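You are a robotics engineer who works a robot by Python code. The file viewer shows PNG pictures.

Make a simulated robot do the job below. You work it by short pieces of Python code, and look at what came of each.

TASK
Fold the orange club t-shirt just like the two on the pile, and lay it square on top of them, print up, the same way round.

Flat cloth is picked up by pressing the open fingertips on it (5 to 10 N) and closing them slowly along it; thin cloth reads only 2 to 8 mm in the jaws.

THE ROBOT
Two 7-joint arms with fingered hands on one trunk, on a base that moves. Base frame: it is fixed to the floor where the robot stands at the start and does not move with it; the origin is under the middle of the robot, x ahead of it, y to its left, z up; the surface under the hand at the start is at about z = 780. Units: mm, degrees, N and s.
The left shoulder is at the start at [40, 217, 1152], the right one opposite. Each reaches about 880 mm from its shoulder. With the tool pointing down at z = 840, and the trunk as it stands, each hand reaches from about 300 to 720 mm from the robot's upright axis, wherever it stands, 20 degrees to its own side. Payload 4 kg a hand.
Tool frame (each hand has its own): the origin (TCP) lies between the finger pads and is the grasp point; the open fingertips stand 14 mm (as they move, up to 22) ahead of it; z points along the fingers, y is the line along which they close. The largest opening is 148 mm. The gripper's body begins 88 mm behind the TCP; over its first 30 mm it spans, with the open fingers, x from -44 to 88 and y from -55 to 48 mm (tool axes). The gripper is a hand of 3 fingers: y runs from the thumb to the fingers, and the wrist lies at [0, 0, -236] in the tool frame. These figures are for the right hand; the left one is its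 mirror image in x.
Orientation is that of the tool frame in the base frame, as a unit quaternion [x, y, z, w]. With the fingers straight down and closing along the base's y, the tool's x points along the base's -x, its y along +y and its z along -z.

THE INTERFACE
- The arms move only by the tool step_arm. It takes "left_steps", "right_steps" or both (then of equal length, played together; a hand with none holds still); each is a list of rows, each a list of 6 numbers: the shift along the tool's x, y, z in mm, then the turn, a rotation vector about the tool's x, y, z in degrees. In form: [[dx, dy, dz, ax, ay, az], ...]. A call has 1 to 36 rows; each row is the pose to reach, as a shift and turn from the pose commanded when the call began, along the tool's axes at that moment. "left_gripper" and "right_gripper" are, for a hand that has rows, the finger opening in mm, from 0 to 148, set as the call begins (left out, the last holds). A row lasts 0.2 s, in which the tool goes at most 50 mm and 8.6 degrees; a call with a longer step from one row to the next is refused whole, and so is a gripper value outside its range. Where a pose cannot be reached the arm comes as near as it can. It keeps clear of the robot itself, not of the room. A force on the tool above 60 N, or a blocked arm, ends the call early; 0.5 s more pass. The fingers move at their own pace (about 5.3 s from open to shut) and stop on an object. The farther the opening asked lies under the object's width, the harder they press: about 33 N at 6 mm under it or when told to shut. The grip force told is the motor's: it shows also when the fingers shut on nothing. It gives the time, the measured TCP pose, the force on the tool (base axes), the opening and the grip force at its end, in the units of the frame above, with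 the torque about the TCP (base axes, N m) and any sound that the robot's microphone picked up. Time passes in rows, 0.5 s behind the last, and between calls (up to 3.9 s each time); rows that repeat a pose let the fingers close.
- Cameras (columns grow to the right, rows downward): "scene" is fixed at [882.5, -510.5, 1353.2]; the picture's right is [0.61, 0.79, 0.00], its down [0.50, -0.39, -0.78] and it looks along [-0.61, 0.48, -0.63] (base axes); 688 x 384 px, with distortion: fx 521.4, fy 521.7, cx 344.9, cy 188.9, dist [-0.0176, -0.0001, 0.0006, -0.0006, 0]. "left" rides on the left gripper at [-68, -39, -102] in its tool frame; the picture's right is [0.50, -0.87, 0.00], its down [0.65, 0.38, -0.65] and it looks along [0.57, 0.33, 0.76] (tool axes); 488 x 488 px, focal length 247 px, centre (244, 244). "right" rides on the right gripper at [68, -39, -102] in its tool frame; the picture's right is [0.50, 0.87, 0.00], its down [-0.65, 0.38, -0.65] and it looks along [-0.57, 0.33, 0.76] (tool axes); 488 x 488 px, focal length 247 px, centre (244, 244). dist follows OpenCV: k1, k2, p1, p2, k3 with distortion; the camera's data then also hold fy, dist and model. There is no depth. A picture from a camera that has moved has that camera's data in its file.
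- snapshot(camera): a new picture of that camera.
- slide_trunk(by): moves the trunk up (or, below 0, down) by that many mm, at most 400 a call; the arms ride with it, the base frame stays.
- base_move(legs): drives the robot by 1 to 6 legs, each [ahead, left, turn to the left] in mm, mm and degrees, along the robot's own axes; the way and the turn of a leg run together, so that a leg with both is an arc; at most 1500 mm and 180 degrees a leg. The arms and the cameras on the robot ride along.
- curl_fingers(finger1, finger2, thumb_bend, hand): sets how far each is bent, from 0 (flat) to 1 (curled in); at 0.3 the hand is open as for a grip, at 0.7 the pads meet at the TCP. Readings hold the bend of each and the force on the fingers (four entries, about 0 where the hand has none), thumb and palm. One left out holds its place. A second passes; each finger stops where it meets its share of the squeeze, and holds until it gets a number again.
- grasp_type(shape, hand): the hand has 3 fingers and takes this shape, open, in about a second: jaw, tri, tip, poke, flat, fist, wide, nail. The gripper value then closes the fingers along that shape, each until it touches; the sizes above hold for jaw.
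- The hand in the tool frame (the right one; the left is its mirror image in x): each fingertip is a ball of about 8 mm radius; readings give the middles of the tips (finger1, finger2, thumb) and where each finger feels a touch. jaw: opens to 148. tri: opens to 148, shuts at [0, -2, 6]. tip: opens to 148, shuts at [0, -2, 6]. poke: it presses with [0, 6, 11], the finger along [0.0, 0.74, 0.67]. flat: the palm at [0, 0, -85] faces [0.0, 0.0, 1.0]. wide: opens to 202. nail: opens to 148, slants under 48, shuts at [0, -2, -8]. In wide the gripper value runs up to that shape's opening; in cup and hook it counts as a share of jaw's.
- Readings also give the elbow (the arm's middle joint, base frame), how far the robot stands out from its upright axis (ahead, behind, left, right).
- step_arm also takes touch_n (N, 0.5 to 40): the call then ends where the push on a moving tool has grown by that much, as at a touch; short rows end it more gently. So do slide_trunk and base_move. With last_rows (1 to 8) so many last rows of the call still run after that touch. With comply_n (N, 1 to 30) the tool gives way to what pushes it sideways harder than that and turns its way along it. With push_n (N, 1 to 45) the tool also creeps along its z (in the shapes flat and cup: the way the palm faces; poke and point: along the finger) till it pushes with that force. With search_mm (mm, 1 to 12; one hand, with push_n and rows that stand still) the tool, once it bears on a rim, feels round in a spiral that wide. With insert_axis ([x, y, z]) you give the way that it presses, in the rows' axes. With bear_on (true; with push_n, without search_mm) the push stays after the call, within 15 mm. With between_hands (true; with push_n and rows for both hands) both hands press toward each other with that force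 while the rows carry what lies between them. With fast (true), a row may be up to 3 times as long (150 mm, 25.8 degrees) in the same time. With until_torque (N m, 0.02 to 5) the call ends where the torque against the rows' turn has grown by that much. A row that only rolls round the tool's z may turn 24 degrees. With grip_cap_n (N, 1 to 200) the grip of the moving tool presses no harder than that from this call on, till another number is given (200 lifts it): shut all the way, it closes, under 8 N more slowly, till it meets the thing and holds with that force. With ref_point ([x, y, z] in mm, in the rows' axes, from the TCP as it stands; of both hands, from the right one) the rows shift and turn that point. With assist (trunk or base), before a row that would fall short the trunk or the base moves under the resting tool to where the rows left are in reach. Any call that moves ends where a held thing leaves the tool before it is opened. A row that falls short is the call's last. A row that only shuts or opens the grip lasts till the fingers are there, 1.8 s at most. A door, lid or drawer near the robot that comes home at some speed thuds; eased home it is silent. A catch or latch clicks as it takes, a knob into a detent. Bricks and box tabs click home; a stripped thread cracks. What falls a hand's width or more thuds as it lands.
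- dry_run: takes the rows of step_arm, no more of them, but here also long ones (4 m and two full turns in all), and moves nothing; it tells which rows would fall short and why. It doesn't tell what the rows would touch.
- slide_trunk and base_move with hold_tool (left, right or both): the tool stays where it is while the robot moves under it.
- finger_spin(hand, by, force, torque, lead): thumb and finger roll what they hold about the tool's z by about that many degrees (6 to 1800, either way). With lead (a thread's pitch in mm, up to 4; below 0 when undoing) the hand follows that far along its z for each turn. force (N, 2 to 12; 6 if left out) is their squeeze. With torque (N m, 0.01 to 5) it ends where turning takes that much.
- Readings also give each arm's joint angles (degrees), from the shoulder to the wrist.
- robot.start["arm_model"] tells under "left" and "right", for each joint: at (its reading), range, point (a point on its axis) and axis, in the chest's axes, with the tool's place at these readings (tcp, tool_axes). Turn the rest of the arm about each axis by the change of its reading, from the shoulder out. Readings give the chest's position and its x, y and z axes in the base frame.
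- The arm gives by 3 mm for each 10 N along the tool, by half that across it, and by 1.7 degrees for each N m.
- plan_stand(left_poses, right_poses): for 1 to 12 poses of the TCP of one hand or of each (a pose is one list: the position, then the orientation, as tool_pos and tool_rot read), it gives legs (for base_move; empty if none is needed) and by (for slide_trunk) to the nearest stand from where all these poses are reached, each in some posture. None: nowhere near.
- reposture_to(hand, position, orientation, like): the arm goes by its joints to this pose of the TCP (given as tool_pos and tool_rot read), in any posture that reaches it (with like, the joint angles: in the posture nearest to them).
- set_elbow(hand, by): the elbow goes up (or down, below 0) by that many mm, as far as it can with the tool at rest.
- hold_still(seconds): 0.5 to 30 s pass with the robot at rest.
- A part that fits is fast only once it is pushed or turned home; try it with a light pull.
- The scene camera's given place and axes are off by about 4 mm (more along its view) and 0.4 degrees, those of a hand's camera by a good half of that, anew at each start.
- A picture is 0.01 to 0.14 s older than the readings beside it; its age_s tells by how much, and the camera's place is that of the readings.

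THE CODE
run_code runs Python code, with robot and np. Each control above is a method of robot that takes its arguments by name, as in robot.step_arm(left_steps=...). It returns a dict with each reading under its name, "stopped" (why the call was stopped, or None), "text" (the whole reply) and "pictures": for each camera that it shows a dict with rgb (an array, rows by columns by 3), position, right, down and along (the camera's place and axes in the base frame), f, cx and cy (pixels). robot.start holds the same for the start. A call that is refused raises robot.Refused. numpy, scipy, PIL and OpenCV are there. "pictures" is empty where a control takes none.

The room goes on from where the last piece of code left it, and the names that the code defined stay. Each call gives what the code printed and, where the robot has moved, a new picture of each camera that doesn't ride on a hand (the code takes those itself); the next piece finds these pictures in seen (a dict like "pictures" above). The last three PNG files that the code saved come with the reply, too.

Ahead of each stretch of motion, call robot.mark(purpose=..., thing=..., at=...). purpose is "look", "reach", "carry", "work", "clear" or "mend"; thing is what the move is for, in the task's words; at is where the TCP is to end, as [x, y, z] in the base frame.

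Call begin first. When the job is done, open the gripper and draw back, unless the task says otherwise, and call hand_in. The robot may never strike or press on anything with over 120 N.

Request:
begin()

```text
The code runs in /workdir/runs/start0.
t: 0.0
left_tool_pos: [451.0, 39.5, 1043.5]
left_tool_rot: [-0.001, 1.0, 0.0, 0.0]
left_force: [0.0, 0.0, 0.0]
left_ft_torque: [0.0, 0.0, 0.0]
left_gripper_width: 147.9
left_finger_force: 0.0
left_shape: jaw
left_bend: [0.3, 0.3, 0.3]
left_finger forces: [0.1, 0.1, 0.0, 0.1, 0.0, 0.1]
left_fingertips: [[-70.5, 41.3, 5.6], [71.2, 41.2, 6.0], [0.4, -81.9, 5.3]]
left_joint angles: [108.6, 19.6, -91.1, 100.9, -108.6, 111.9, -45.1]
left_elbow: [376.0, 311.0, 1264.0]
right_tool_pos: [347.9, -289.8, 1006.1]
right_tool_rot: [0.0, 1.0, 0.0, -0.001]
right_force: [0.0, 0.0, 0.0]
right_ft_torque: [0.0, 0.0, 0.0]
right_gripper_width: 147.9
right_finger_force: 0.0
right_shape: jaw
right_bend: [0.3, 0.3, 0.3]
right_finger forces: [0.0, 0.0, 0.0, 0.0, 0.0, 0.0]
right_fingertips: [[70.8, 41.9, 5.9], [-70.2, 41.1, 5.2], [0.1, -81.3, 5.9]]
right_joint angles: [90.8, 63.4, -69.7, 132.3, -124.4, 132.9, 111.9]
right_elbow: [229.0, -530.0, 1165.0]
trunk travel left (down, up): [-322.0, 184.0]
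robot x, y, heading: [1.2, -2.8, 0.0]
stands out: [540.0, 280.0, 360.0, 600.0]
chest position: [4.8, -1.5, 1150.8]
chest axes: [[1.0, 0.0, -0.0042], [0.0, 1.0, 0.0013], [0.0042, -0.0013, 1.0]]
at 0 s; pictures: scene
```

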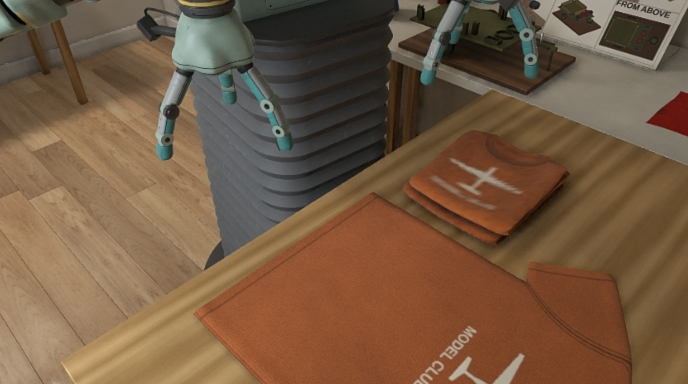

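```python
import numpy as np, cv2, json
from PIL import Image
def save(p,name,scale=2):
    im=Image.fromarray(p['rgb']); im=im.resize((im.width*scale,im.height*scale),Image.LANCZOS); im.save(name)
P0={}
for c in ['scene','left','right']:
    r=robot.snapshot(camera=c)
    p=r['pictures'][c]; P0[c]=p
    print(c,{k:v for k,v in p.items() if k!='rgb'})
    save(p,c+'0.png')
print(robot.start.keys())
print(robot.start['arm_model'])
```

```text
scene {'position': array([ 882.5, -510.5, 1353.2]), 'right': array([0.6125, 0.7905, 0.    ]), 'down': array([ 0.4986, -0.3863, -0.776 ]), 'along': array([-0.6134,  0.4753, -0.6308]), 'f': 521.4, 'cx': 344.9, 'cy': 188.9, 'fy': 521.7, 'dist': array([-0.0176, -0.0001,  0.0006, -0.0006,  0.    ]), 'model': 'radial', 'age_s': 0.029}
left {'position': array([ 5.1870e+02, -5.0000e-01,  1.1451e+03]), 'right': array([-0.4993, -0.8664,  0.0009]), 'down': array([-0.6546,  0.3779,  0.6547]), 'along': array([-0.5676,  0.3263, -0.7559]), 'f': 247.2, 'cx': 244.0, 'cy': 244.0, 'age_s': 0.031}
right {'position': array([ 280.1, -330.3, 1107.8]), 'right': array([-0.5003,  0.8659,  0.0011]), 'down': array([0.6565, 0.3786, 0.6523]), 'along': array([ 0.5644,  0.327 , -0.7579]), 'f': 247.2, 'cx': 244.0, 'cy': 244.0, 'age_s': 0.037}
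dict_keys(['stopped', 'text', 't', 'left_tool_pos', 'left_tool_rot', 'left_force', 'left_ft_torque', 'left_gripper_width', 'left_finger_force', 'left_shape', 'left_bend', 'left_finger forces', 'left_fingertips', 'left_joint angles', 'left_elbow', 'right_tool_pos', 'right_tool_rot', 'right_force', 'right_ft_torque', 'right_gripper_width', 'right_finger_force', 'right_shape', 'right_bend', 'right_finger forces', 'right_fingertips', 'right_joint angles', 'right_elbow', 'trunk travel left (down, up)', 'robot x, y, heading', 'stands out', 'chest position', 'chest axes', 'pictures', 'arm_model'])
{'left': {'at': [108.56, 19.63, -91.06, 100.86, -108.56, 111.93, -45.12], 'range': [[-66.0, 170.0], [-23.0, 147.0], [-147.0, 147.0], [2.0, 144.0], [-164.0, 164.0], [-164.0, 164.0], [-172.0, 172.0]], 'point': [[35.2, 147.9, 0.8], [35.2, 218.0, 0.7], [132.9, 254.9, 33.9], [370.6, 312.6, 114.2], [412.1, 229.3, 126.6], [440.5, 42.7, 132.8], [440.9, 42.6, 77.8]], 'axis': [[0.0, -1.0, 0.0013], [-0.3223, 0.0012, 0.9467], [-0.8916, -0.3364, -0.3031], [0.3163, 0.0163, -0.9485], [-0.1502, 0.9881, -0.0331], [0.6066, 0.6152, 0.5035], [-0.0076, 0.0022, 1.0]], 'slides': [False, False, False, False, False, False, False], 'tcp': [442.3, 42.2, -102.9], 'tool_axes': [[-1.0, -0.001, -0.0076], [-0.001, 1.0, -0.0022], [0.0076, -0.0022, -1.0]]}, 'right': {'at': [90.77, 63.37, -69.71, 132.3, -124.41, 132.94, 111.91], 'range': [[-66.0, 170.0], [-23.0, 147.0], [-147.0, 147.0], [2.0, 144.0], [-164.0, 164.0], [-164.0, 164.0], [-172.0, 172.0]], 'point': [[35.2, -145.0, 1.2], [35.2, -215.1, 1.2], [84.3, -313.1, 2.2], [223.9, -528.9, 15.4], [278.6, -459.2, 46.1], [337.9, -286.7, 95.4], [338.3, -286.8, 40.4]], 'axis': [[0.0, -1.0, 0.0013], [0.0175, -0.0013, -0.9998], [0.4481, -0.8939, 0.009], [-0.3264, -0.1543, 0.9325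], [0.314, 0.9129, 0.2609], [-0.3202, 0.8021, -0.5041], [0.0069, -0.0021, -1.0]], 'slides': [False, False, False, False, False, False, False], 'tcp': [339.5, -287.2, -140.3], 'tool_axes': [[-1.0, -0.0007, -0.0069], [-0.0007, 1.0, -0.0021], [0.0069, -0.0021, -1.0]]}}
at 0 s; pictures: scene0.png, left0.png, right0.png
```

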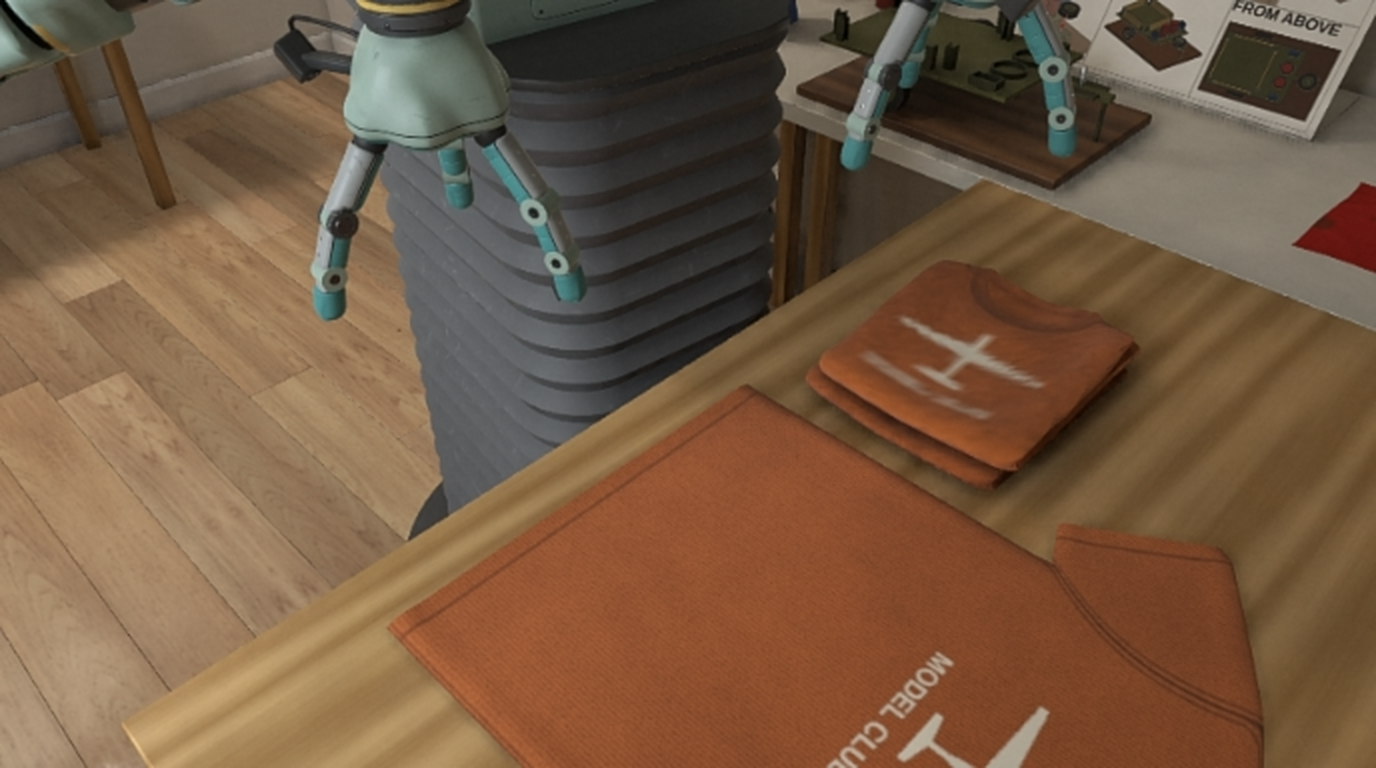

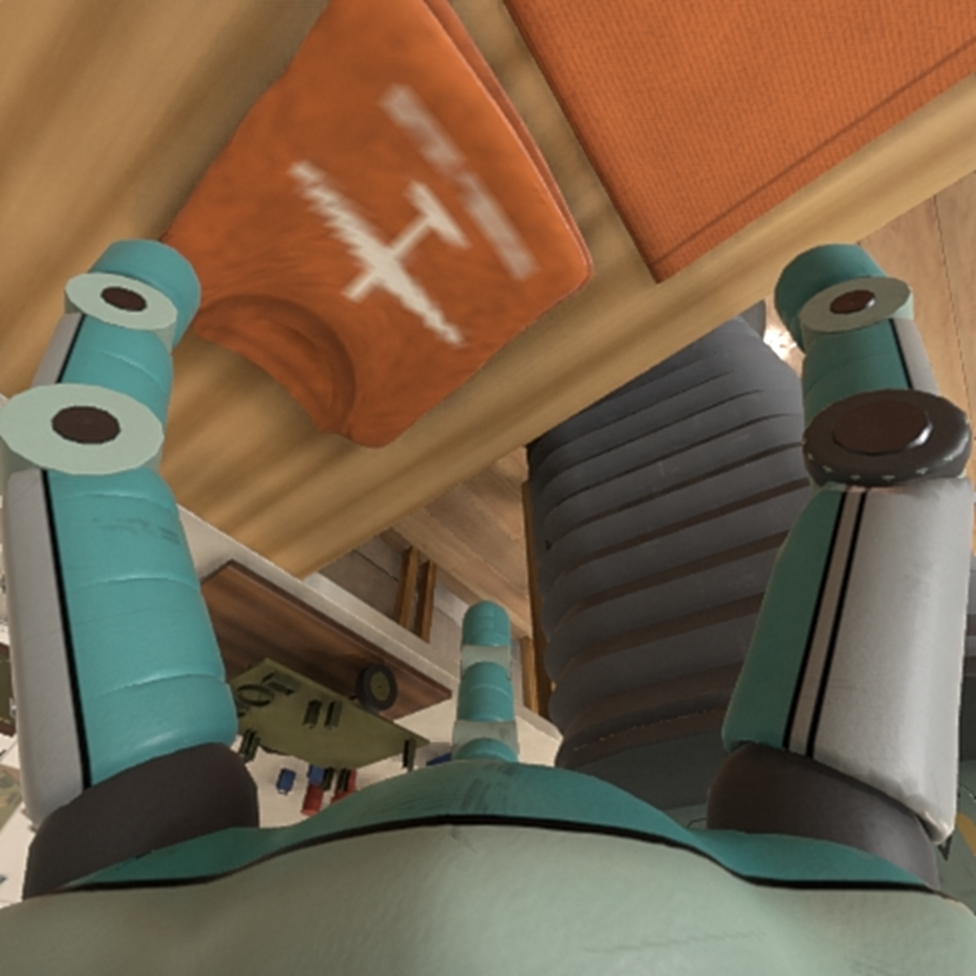

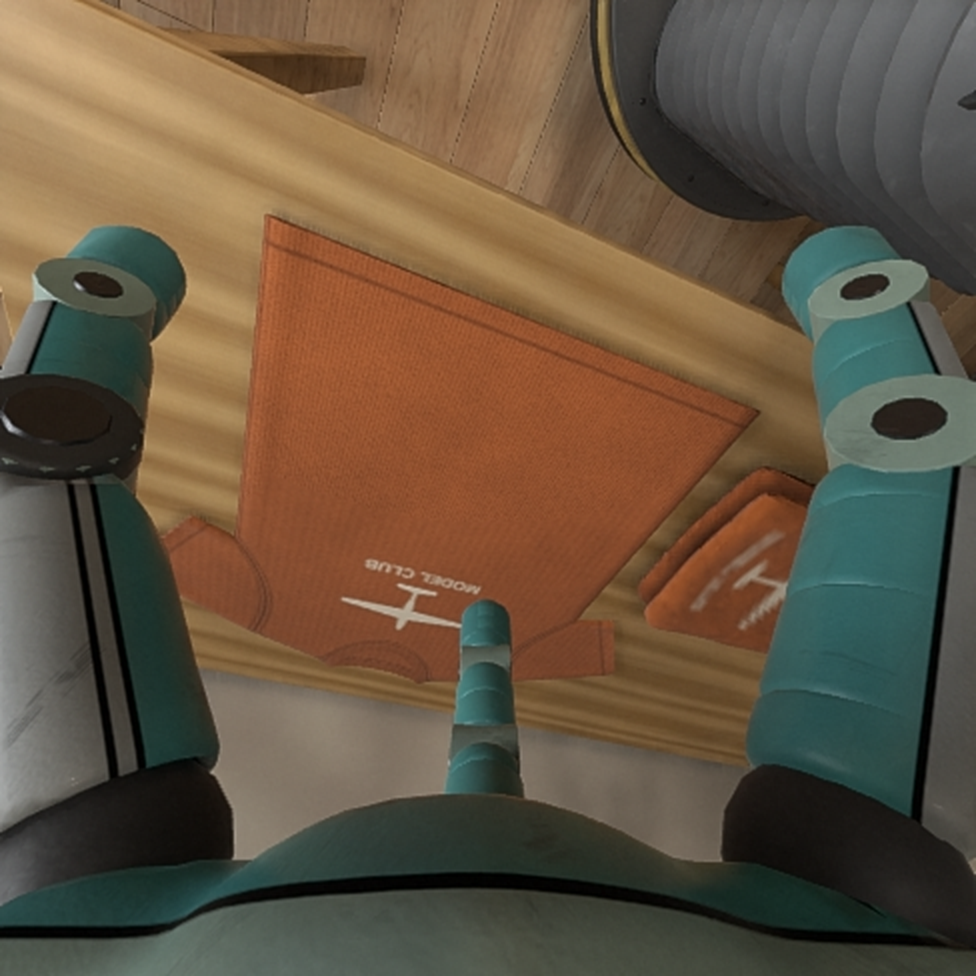

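```python
from PIL import ImageDraw
def proj(p,X):
    X=np.asarray(X,float); d=X-np.array(p['position'])
    z=d@np.array(p['along']); x=d@np.array(p['right'])/z; y=d@np.array(p['down'])/z
    if 'dist' in p:
        k1,k2,p1,p2,k3=p['dist']; r2=x*x+y*y; k=1+k1*r2+k2*r2*r2+k3*r2**3
        x,y=x*k+2*p1*x*y+p2*(r2+2*x*x), y*k+p1*(r2+2*y*y)+2*p2*x*y
    u=p['cx']+p['f']*x; v=p['cy']+p.get('fy',p['f'])*y
    u=np.where(z>1,u,-1e4)
    return np.stack([u,v],-1)
def ray(p,u,v):
    x=(u-p['cx'])/p['f']; y=(v-p['cy'])/p.get('fy',p['f'])
    if 'dist' in p:
        K=np.array([[p['f'],0,p['cx']],[0,p['fy'],p['cy']],[0,0,1]])
        x,y=cv2.undistortPoints(np.array([[[u,v]]],float),K,np.array(p['dist'],float))[0,0]
    d=np.array(p['along'])+x*np.array(p['right'])+y*np.array(p['down'])
    return d/np.linalg.norm(d)
def bp(p,u,v,z=780):
    d=ray(p,u,v); o=np.array(p['position']); return o+d*(z-o[2])/d[2]
def tri(obs):
    A=np.zeros((3,3));b=np.zeros(3)
    for p,u,v in obs:
        d=ray(p,u,v); M=np.eye(3)-np.outer(d,d); A+=M; b+=M@np.array(p['position'])
    X=np.linalg.solve(A,b)
    return X,[np.round(proj(p,X)-[u,v],1) for p,u,v in obs]
def ortho(p,name,z=780,xr=(200,1050),yr=(-700,500),s=1.0,grid=50):
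    xs=np.arange(xr[1],xr[0],-1/s); ys=np.arange(yr[1],yr[0],-1/s)
    Xg,Yg=np.meshgrid(xs,ys,indexing='ij')
    uv=proj(p,np.stack([Xg,Yg,np.full_like(Xg,z)],-1)).astype(np.float32)
    im=cv2.remap(p['rgb'],uv[...,0],uv[...,1],cv2.INTER_CUBIC)
    I=Image.fromarray(im); D=ImageDraw.Draw(I,'RGBA')
    if grid:
        for x in range(int(np.ceil(xr[0]/grid))*grid,xr[1]+1,grid):
            r=(xr[1]-x)*s; D.line([(0,r),(I.width,r)],fill=(0,255,255,70)); D.text((2,r),str(x),fill=(255,255,0))
        for y in range(int(np.ceil(yr[0]/grid))*grid,yr[1]+1,grid):
            c=(yr[1]-y)*s; D.line([(c,0),(c,I.height)],fill=(0,255,255,70)); D.text((c+2,2),str(y),fill=(255,255,0))
    if name: I.save(name)
    return I
for c in P0: ortho(P0[c],'o_'+c+'.png')
```

```text
at 0 s; pictures: o_scene.png, o_left.png, o_right.png
```

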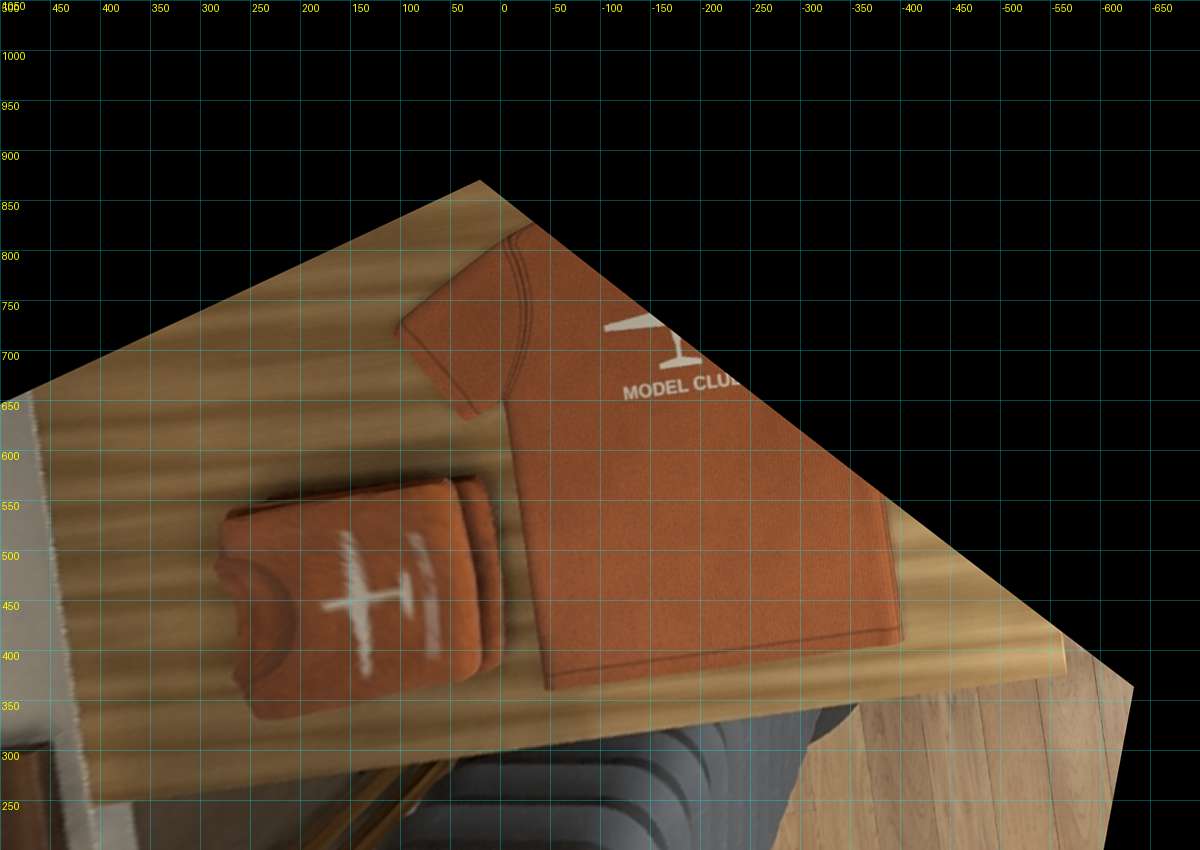

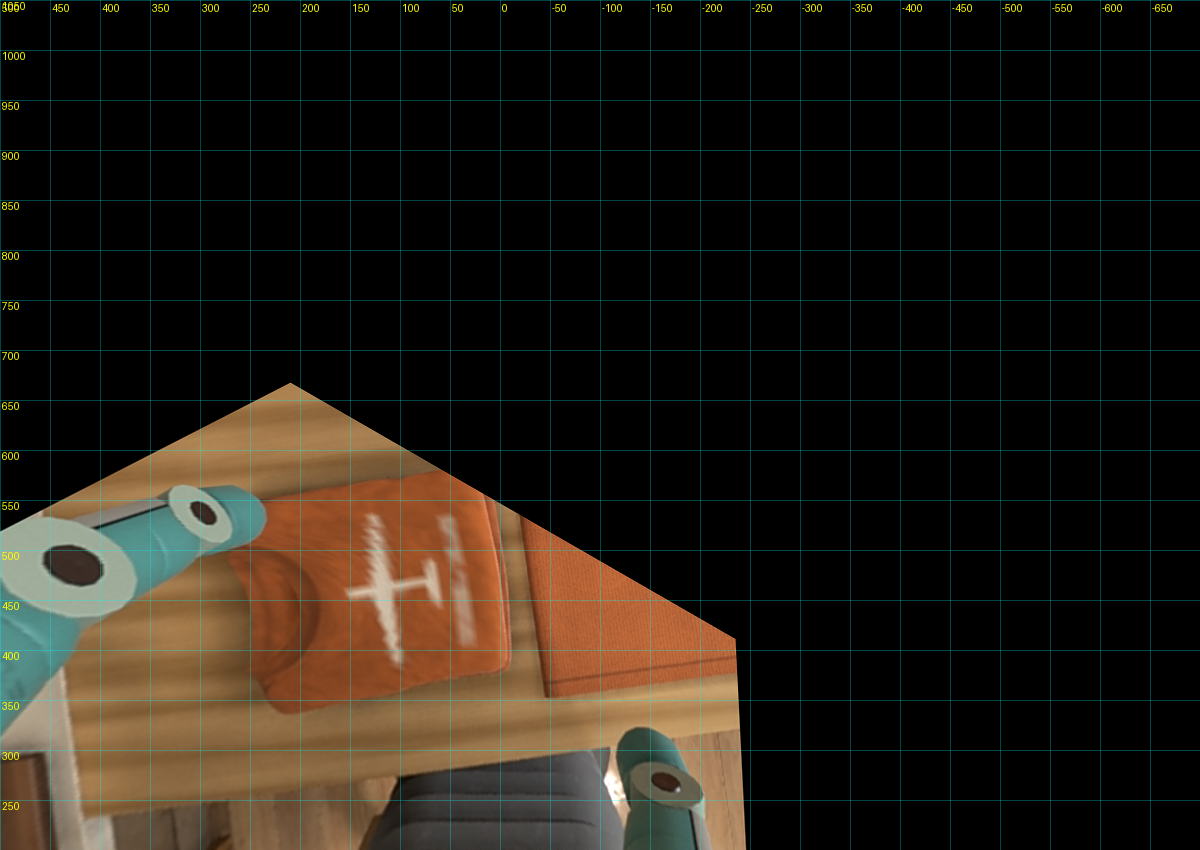

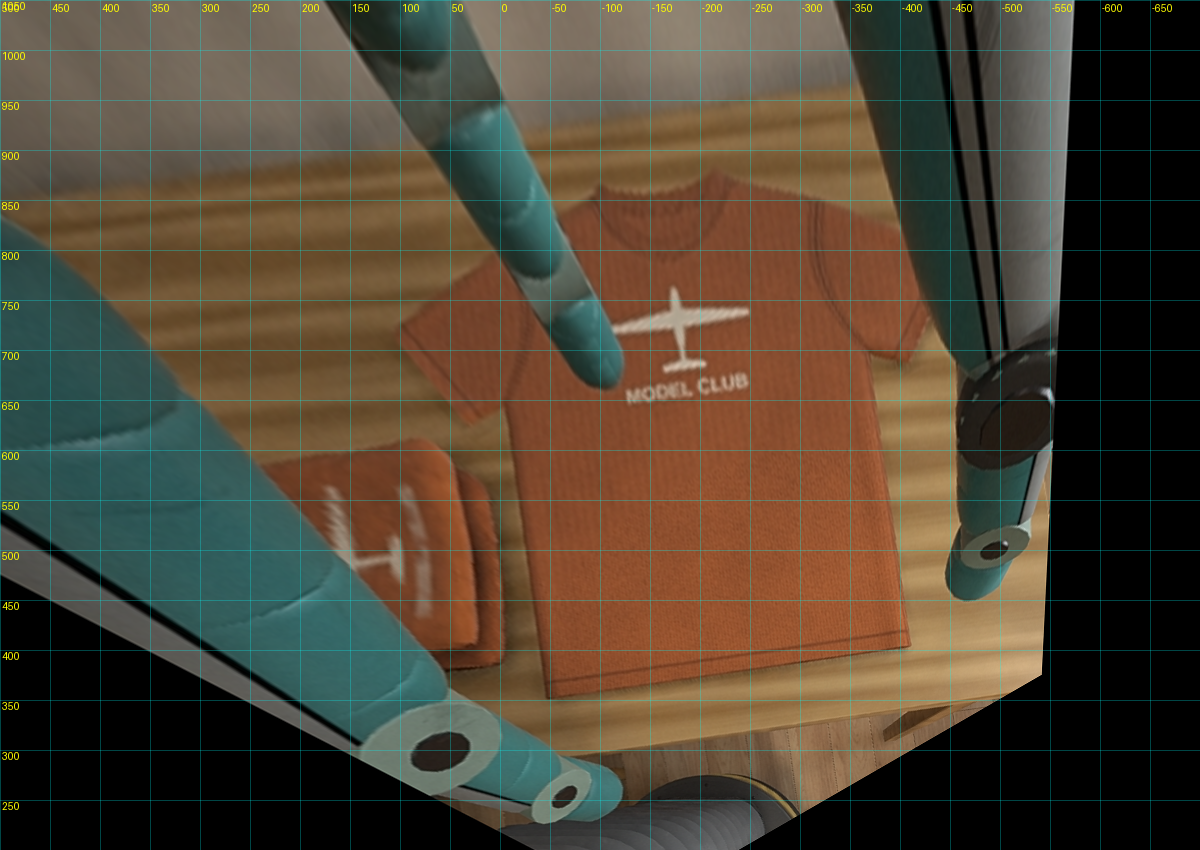

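```python
def avg(c,n=8):
    ps=[robot.snapshot(camera=c)['pictures'][c] for _ in range(n)]
    p=dict(ps[0]); p['rgb']=np.mean([q['rgb'].astype(float) for q in ps],0).round().astype(np.uint8); return p
def crop(p,box,name,s=6,gamma=1.0):
    a=p['rgb']
    if gamma!=1: a=(255*(a/255.)**gamma).astype(np.uint8)
    im=Image.fromarray(a).crop(box); im=im.resize((im.width*s,im.height*s),Image.BICUBIC)
    D=ImageDraw.Draw(im,'RGBA')
    for u in range((box[0]//20+1)*20,box[2],20):
        D.line([((u-box[0]+.5)*s,0),((u-box[0]+.5)*s,8)],fill=(255,255,0)); D.text(((u-box[0])*s+5,8),str(u),fill=(255,255,0))
    for v in range((box[1]//20+1)*20,box[3],20):
        D.line([(0,(v-box[1]+.5)*s),(8,(v-box[1]+.5)*s)],fill=(255,255,0)); D.text((10,(v-box[1])*s),str(v),fill=(255,255,0))
    im.save(name)
A0={c:avg(c) for c in P0}
crop(A0['scene'],(385,115,590,260),'c1.png',6,0.7)
crop(A0['left'],(60,0,340,240),'c2.png',4,0.8)
crop(A0['right'],(290,190,430,350),'c3.png',7,0.7)
```

```text
at 0 s; pictures: c1.png, c2.png, c3.png
```

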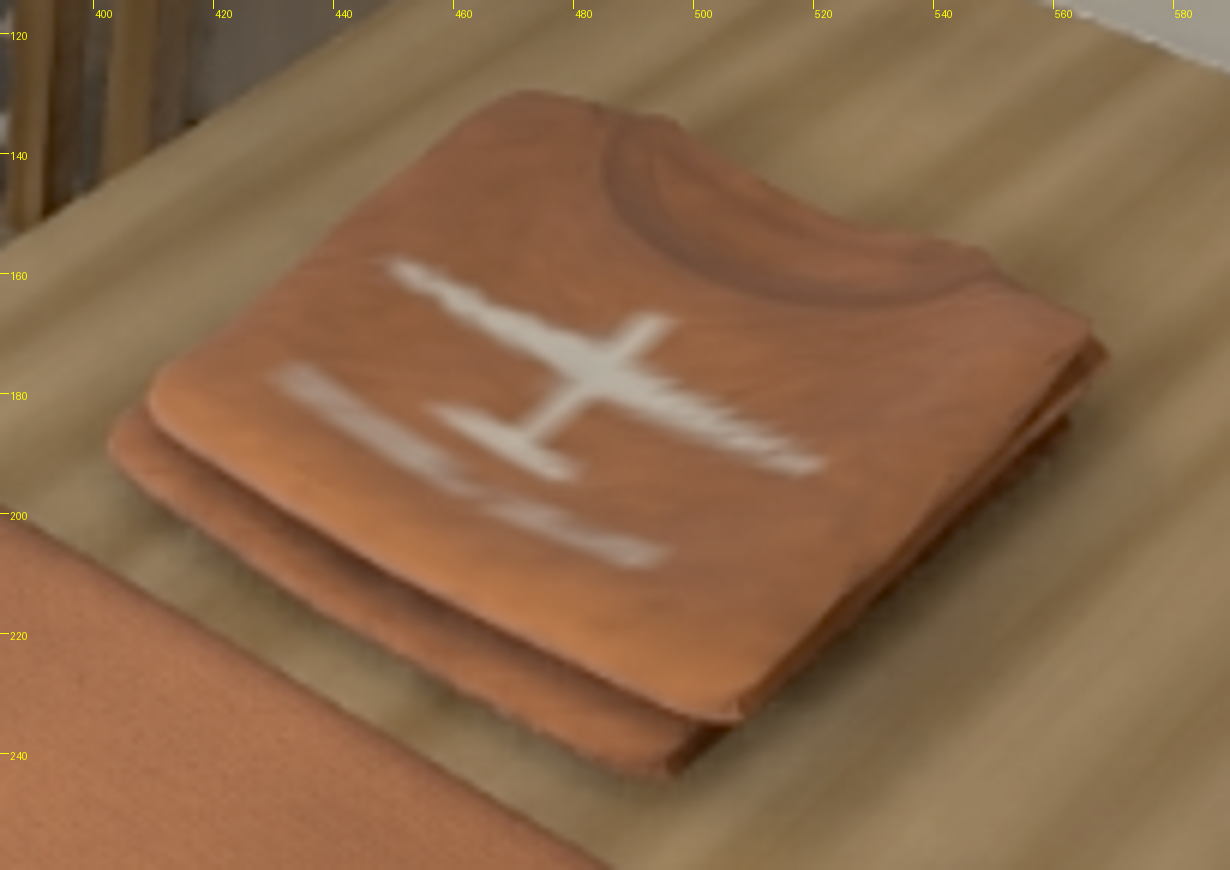

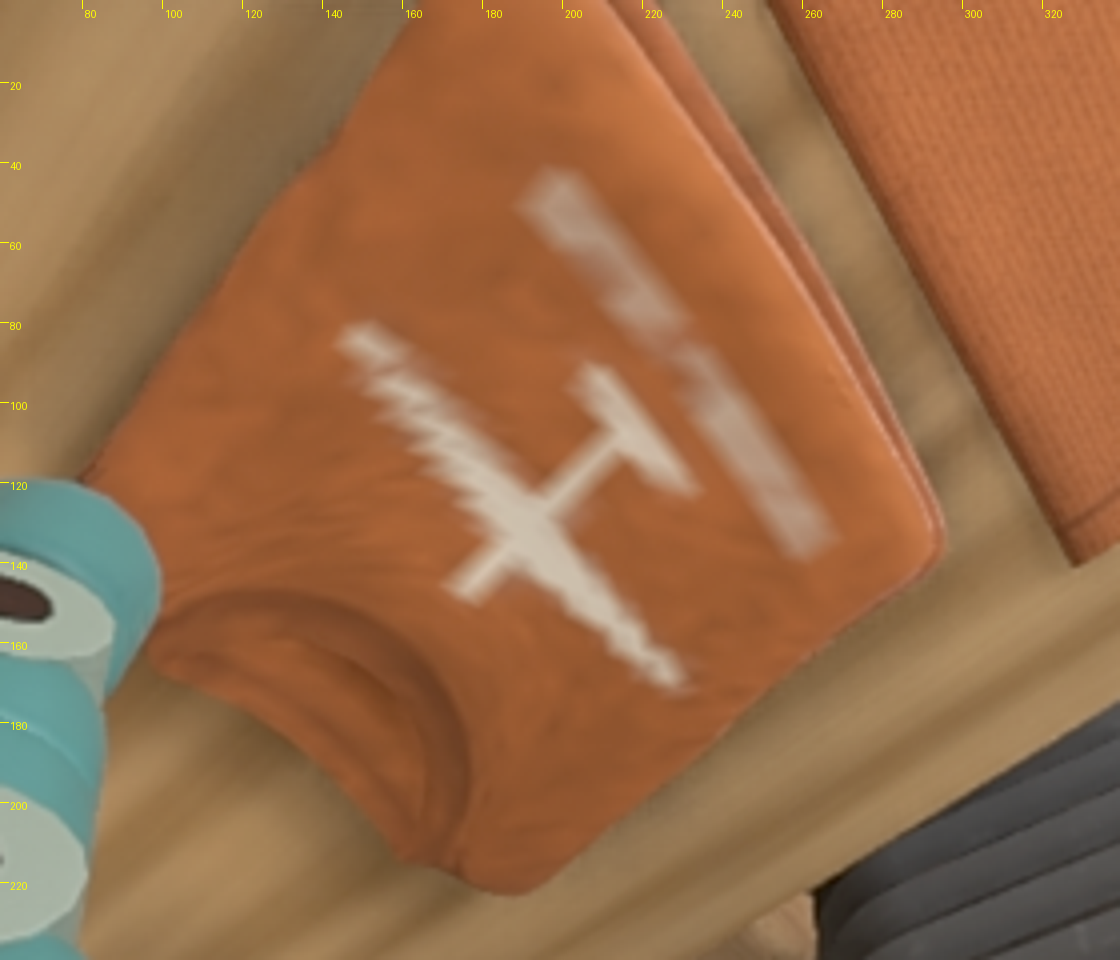

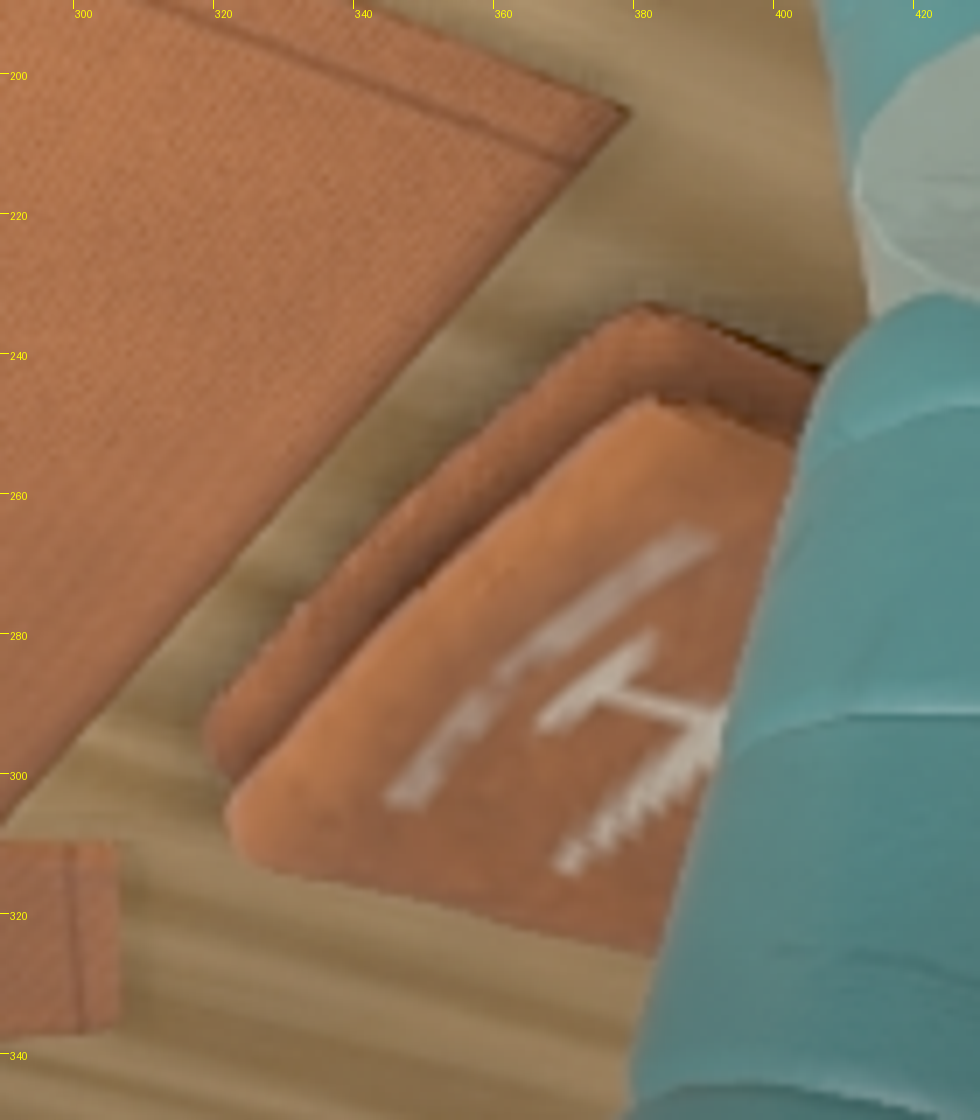

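```python
S,L,R=A0['scene'],A0['left'],A0['right']
np.set_printoptions(precision=1,suppress=True)
print('nose',tri([(S,494.5,167.5),(L,173.3,148.3)]))
print('wing near',tri([(S,449.2,158.7),(L,231.5,171.5)]))
print('wing far',tri([(S,522,192),(L,146.5,82.5),(R,369.8,313.8)]))
print('hem left',tri([(S,374.5,192),(L,328,141),(R,379.3,205.3)]))
print('hem right',tri([(S,193.5,313.7),(R,132.3,106.5)]))
print('pile corner near',tri([(S,409.5,180),(L,294,133),(R,382,246.5)]))
ortho(S,'a.png',z=815,xr=(300,650),yr=(-50,320),s=2.5,grid=25)
ortho(L,'b.png',z=815,xr=(300,650),yr=(-50,320),s=2.5,grid=25)
ortho(R,'c.png',z=782,xr=(320,950),yr=(-520,150),s=1.8,grid=50)
```

```text
nose (array([462.7, 144.6, 805.9]), [array([-1.2, -0. ]), array([-1.5, -0.5])])
wing near (array([400.1,  92. , 814. ]), [array([-2.2, -0.8]), array([-2.6, -1.5])])
wing far (array([536.9, 121.3, 810.6]), [array([-2. , -0.2]), array([-3.1, -0.4]), array([-0.6, -0.2])])
hem left (array([354.5, -42.4, 775.4]), [array([-2.9, -0.6]), array([-2.8, -0.6]), array([-0.5,  1.1])])
hem right (array([ 406.8, -406.9,  777.4]), [array([-3.5,  0.6]), array([3.4, 3.1])])
pile corner near (array([399.1,  -3.4, 808.2]), [array([-2.6,  0.6]), array([-2.4,  0.8]), array([-0.4,  1.5])])
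at 0 s; pictures: a.png, b.png, c.png
```

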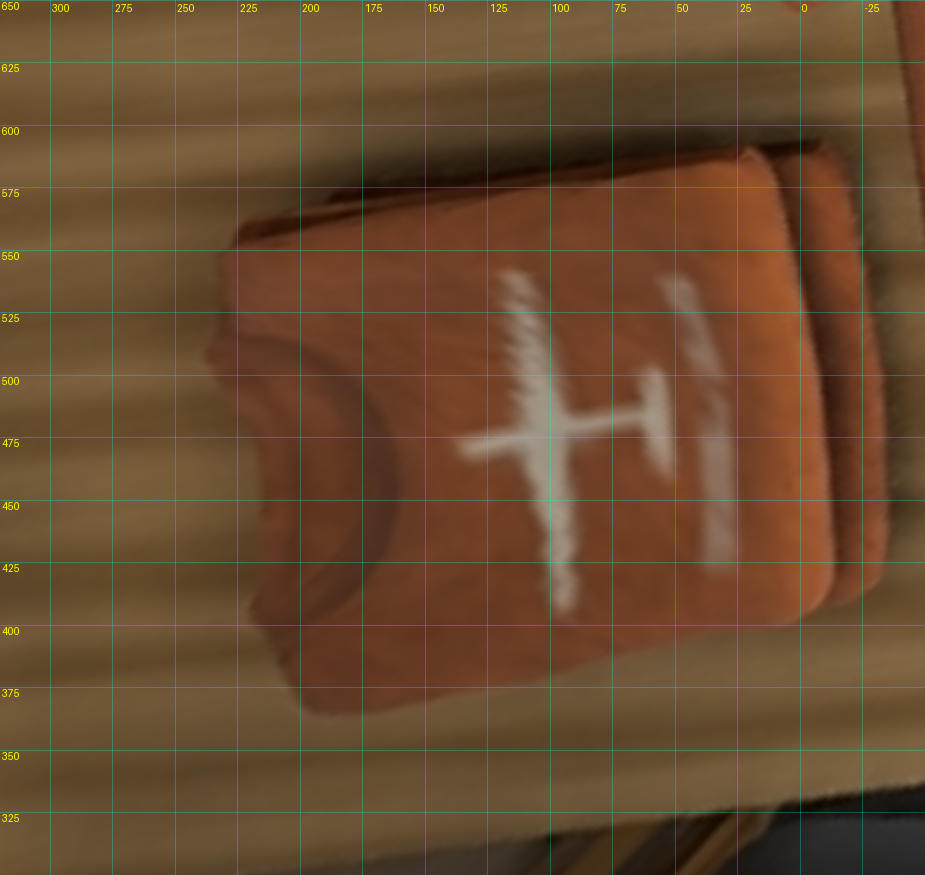

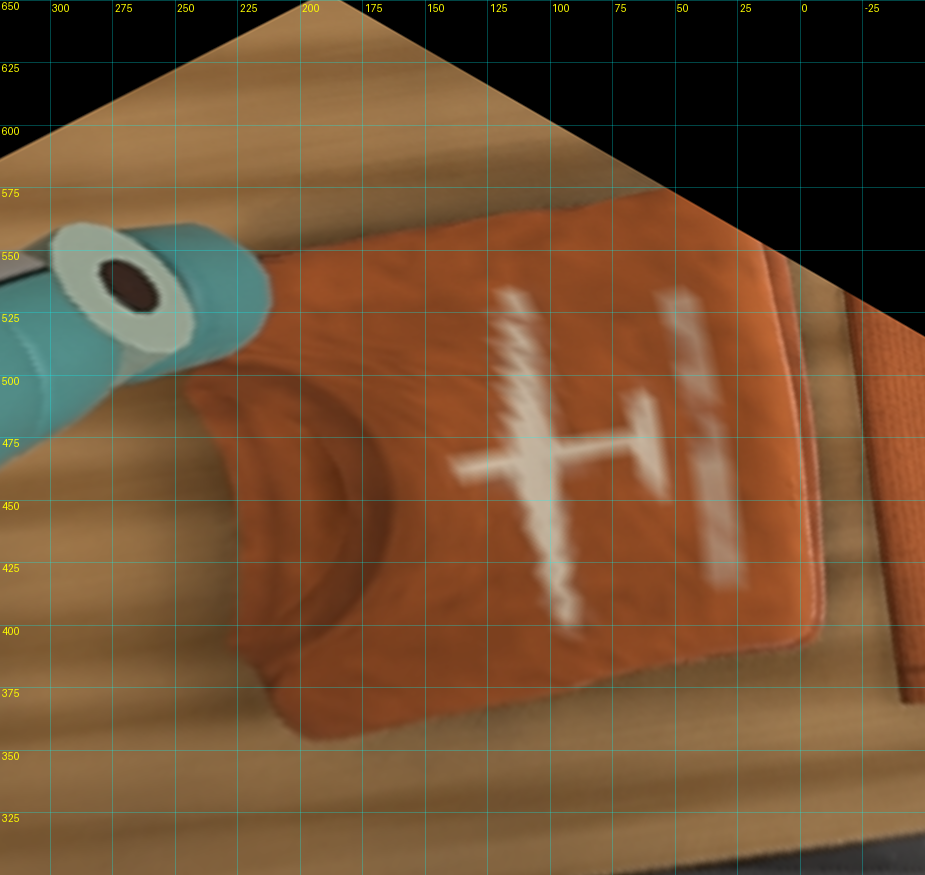

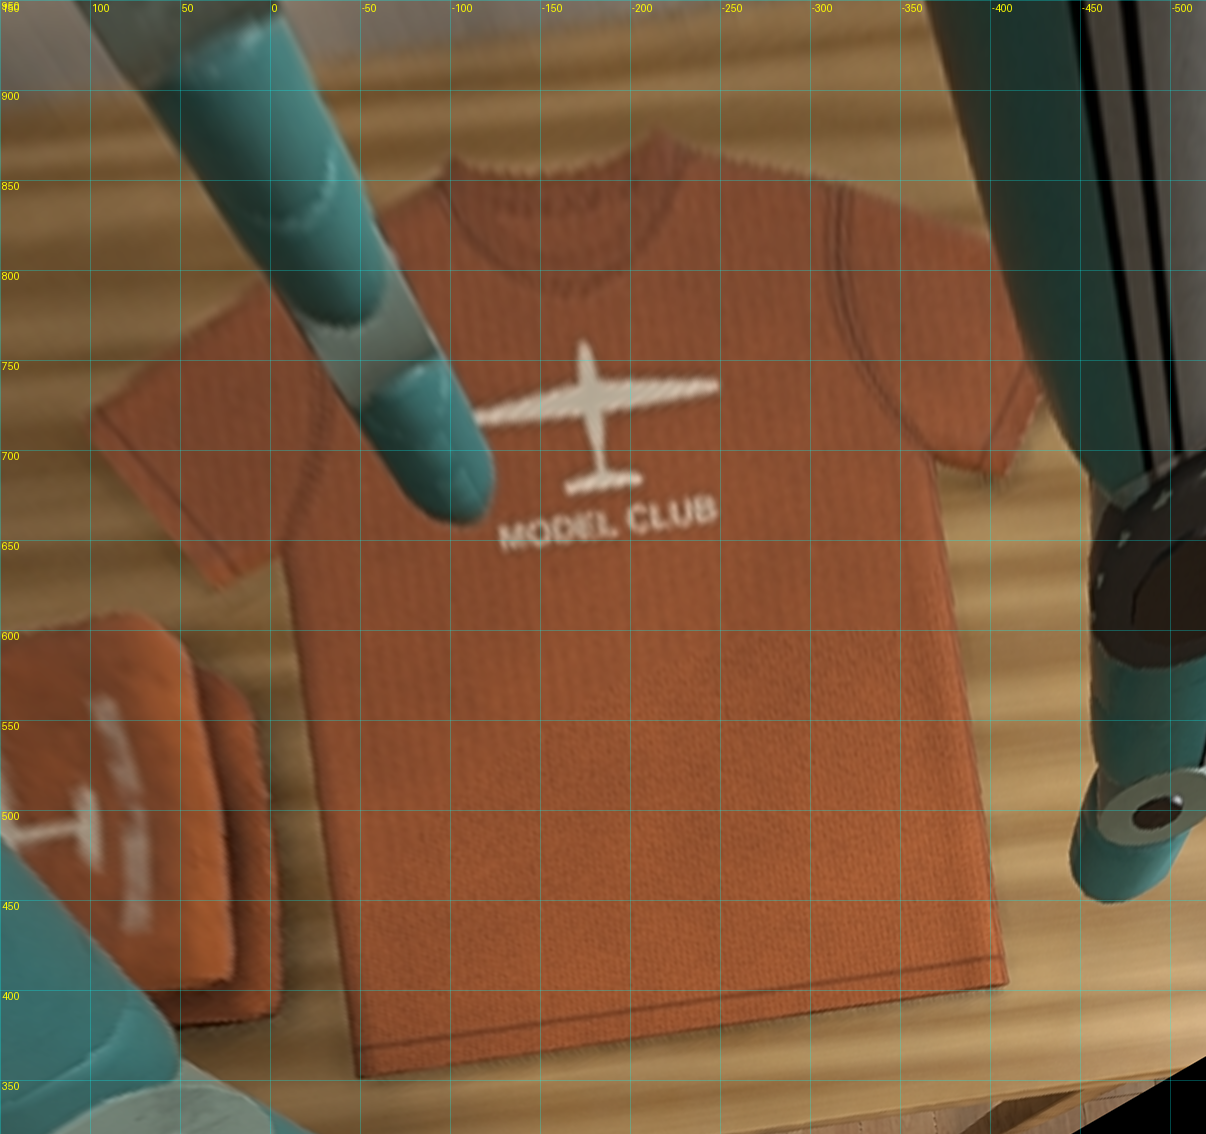

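```python
def overlay(p,polys,name,s=2,gamma=0.7):
    a=(255*(p['rgb']/255.)**gamma).astype(np.uint8)
    im=Image.fromarray(a); im=im.resize((im.width*s,im.height*s),Image.BICUBIC); D=ImageDraw.Draw(im,'RGBA')
    for P,col in polys:
        P=np.array(P,float); Q=np.concatenate([np.linspace(P[i],P[i+1],20) for i in range(len(P)-1)])
        uv=(proj(p,Q)+.5)*s
        for a_,b_ in zip(uv[:-1],uv[1:]):
            if a_[0]>-5000 and b_[0]>-5000: D.line([tuple(a_),tuple(b_)],fill=col)
    im.save(name)
for nm,p,pts in [('S',S,[(194,90),(207,180),(222,245),(390,30),(388,90),(386,150)]),('L',L,[(264,225),(270,300),(279,380),(372,157),(400,190)]),('R',R,[(328,20),(333,55),(380,92),(420,115)])]:
    for u,v in pts:
        d=ray(p,u,v); o=np.array(p['position']); n=np.array([-d[1],d[0]]); n/=np.linalg.norm(n)
        t=-(o[:2]@d[:2])/(d[:2]@d[:2])
        print(nm,u,v,'normal',np.round(n*100),'offset',round(o[:2]@n,1),'closest',o+t*d)
def rect(a,b,z): return [(a,b,z),(a,-b,z),(-a,-b,z),(-a,b,z),(a,b,z)]
circ=[(280*np.cos(t),280*np.sin(t),150) for t in np.linspace(0,2*np.pi,40)]
pl=[(rect(150,150,z),(255,0,0)) for z in (300,780,950)]+[(circ,(0,255,0))]
overlay(S,pl,'a.png'); overlay(L,pl,'b.png'); overlay(R,pl,'c.png')
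```

```text
S 194 90 normal [-34. -94.] offset 180.7 closest [ -61.3 -170.   838.1]
S 207 180 normal [-33. -94.] offset 192.3 closest [ -63.2 -181.6  608.4]
S 222 245 normal [-33. -94.] offset 189.3 closest [ -62.7 -178.6  394.5]
S 390 30 normal [-68. -73.] offset -226.6 closest [154.2 166.  950.6]
S 388 90 normal [-68. -73.] offset -229.4 closest [156.6 167.6 819.2]
S 386 150 normal [-69. -73.] offset -232.7 closest [159.4 169.5 665.4]
L 264 225 normal [-38. -93.] offset -195.2 closest [ 73.6 180.8 501.7]
L 270 300 normal [-39. -92.] offset -199.4 closest [ 76.8 184.  795.7]
L 279 380 normal [-38. -92.] offset -197.2 closest [ 75.2 182.3 969.4]
L 372 157 normal [ 39. -92.] offset 204.8 closest [  80.7 -188.2  420.2]
L 400 190 normal [ 38. -93.] offset 197.1 closest [  74.7 -182.4  605.9]
R 328 20 normal [-81. -58.] offset -34.1 closest [  27.7   19.9 -590.2]
R 333 55 normal [-95. -32.] offset -160.0 closest [ 151.6   51.1 -263.8]
R 380 92 normal [-98. -20.] offset -209.6 closest [205.5  41.3 353.5]
R 420 115 normal [-98. -18.] offset -217.1 closest [213.7  38.5 565.2]
at 0 s; pictures: a.png, b.png, c.png
```

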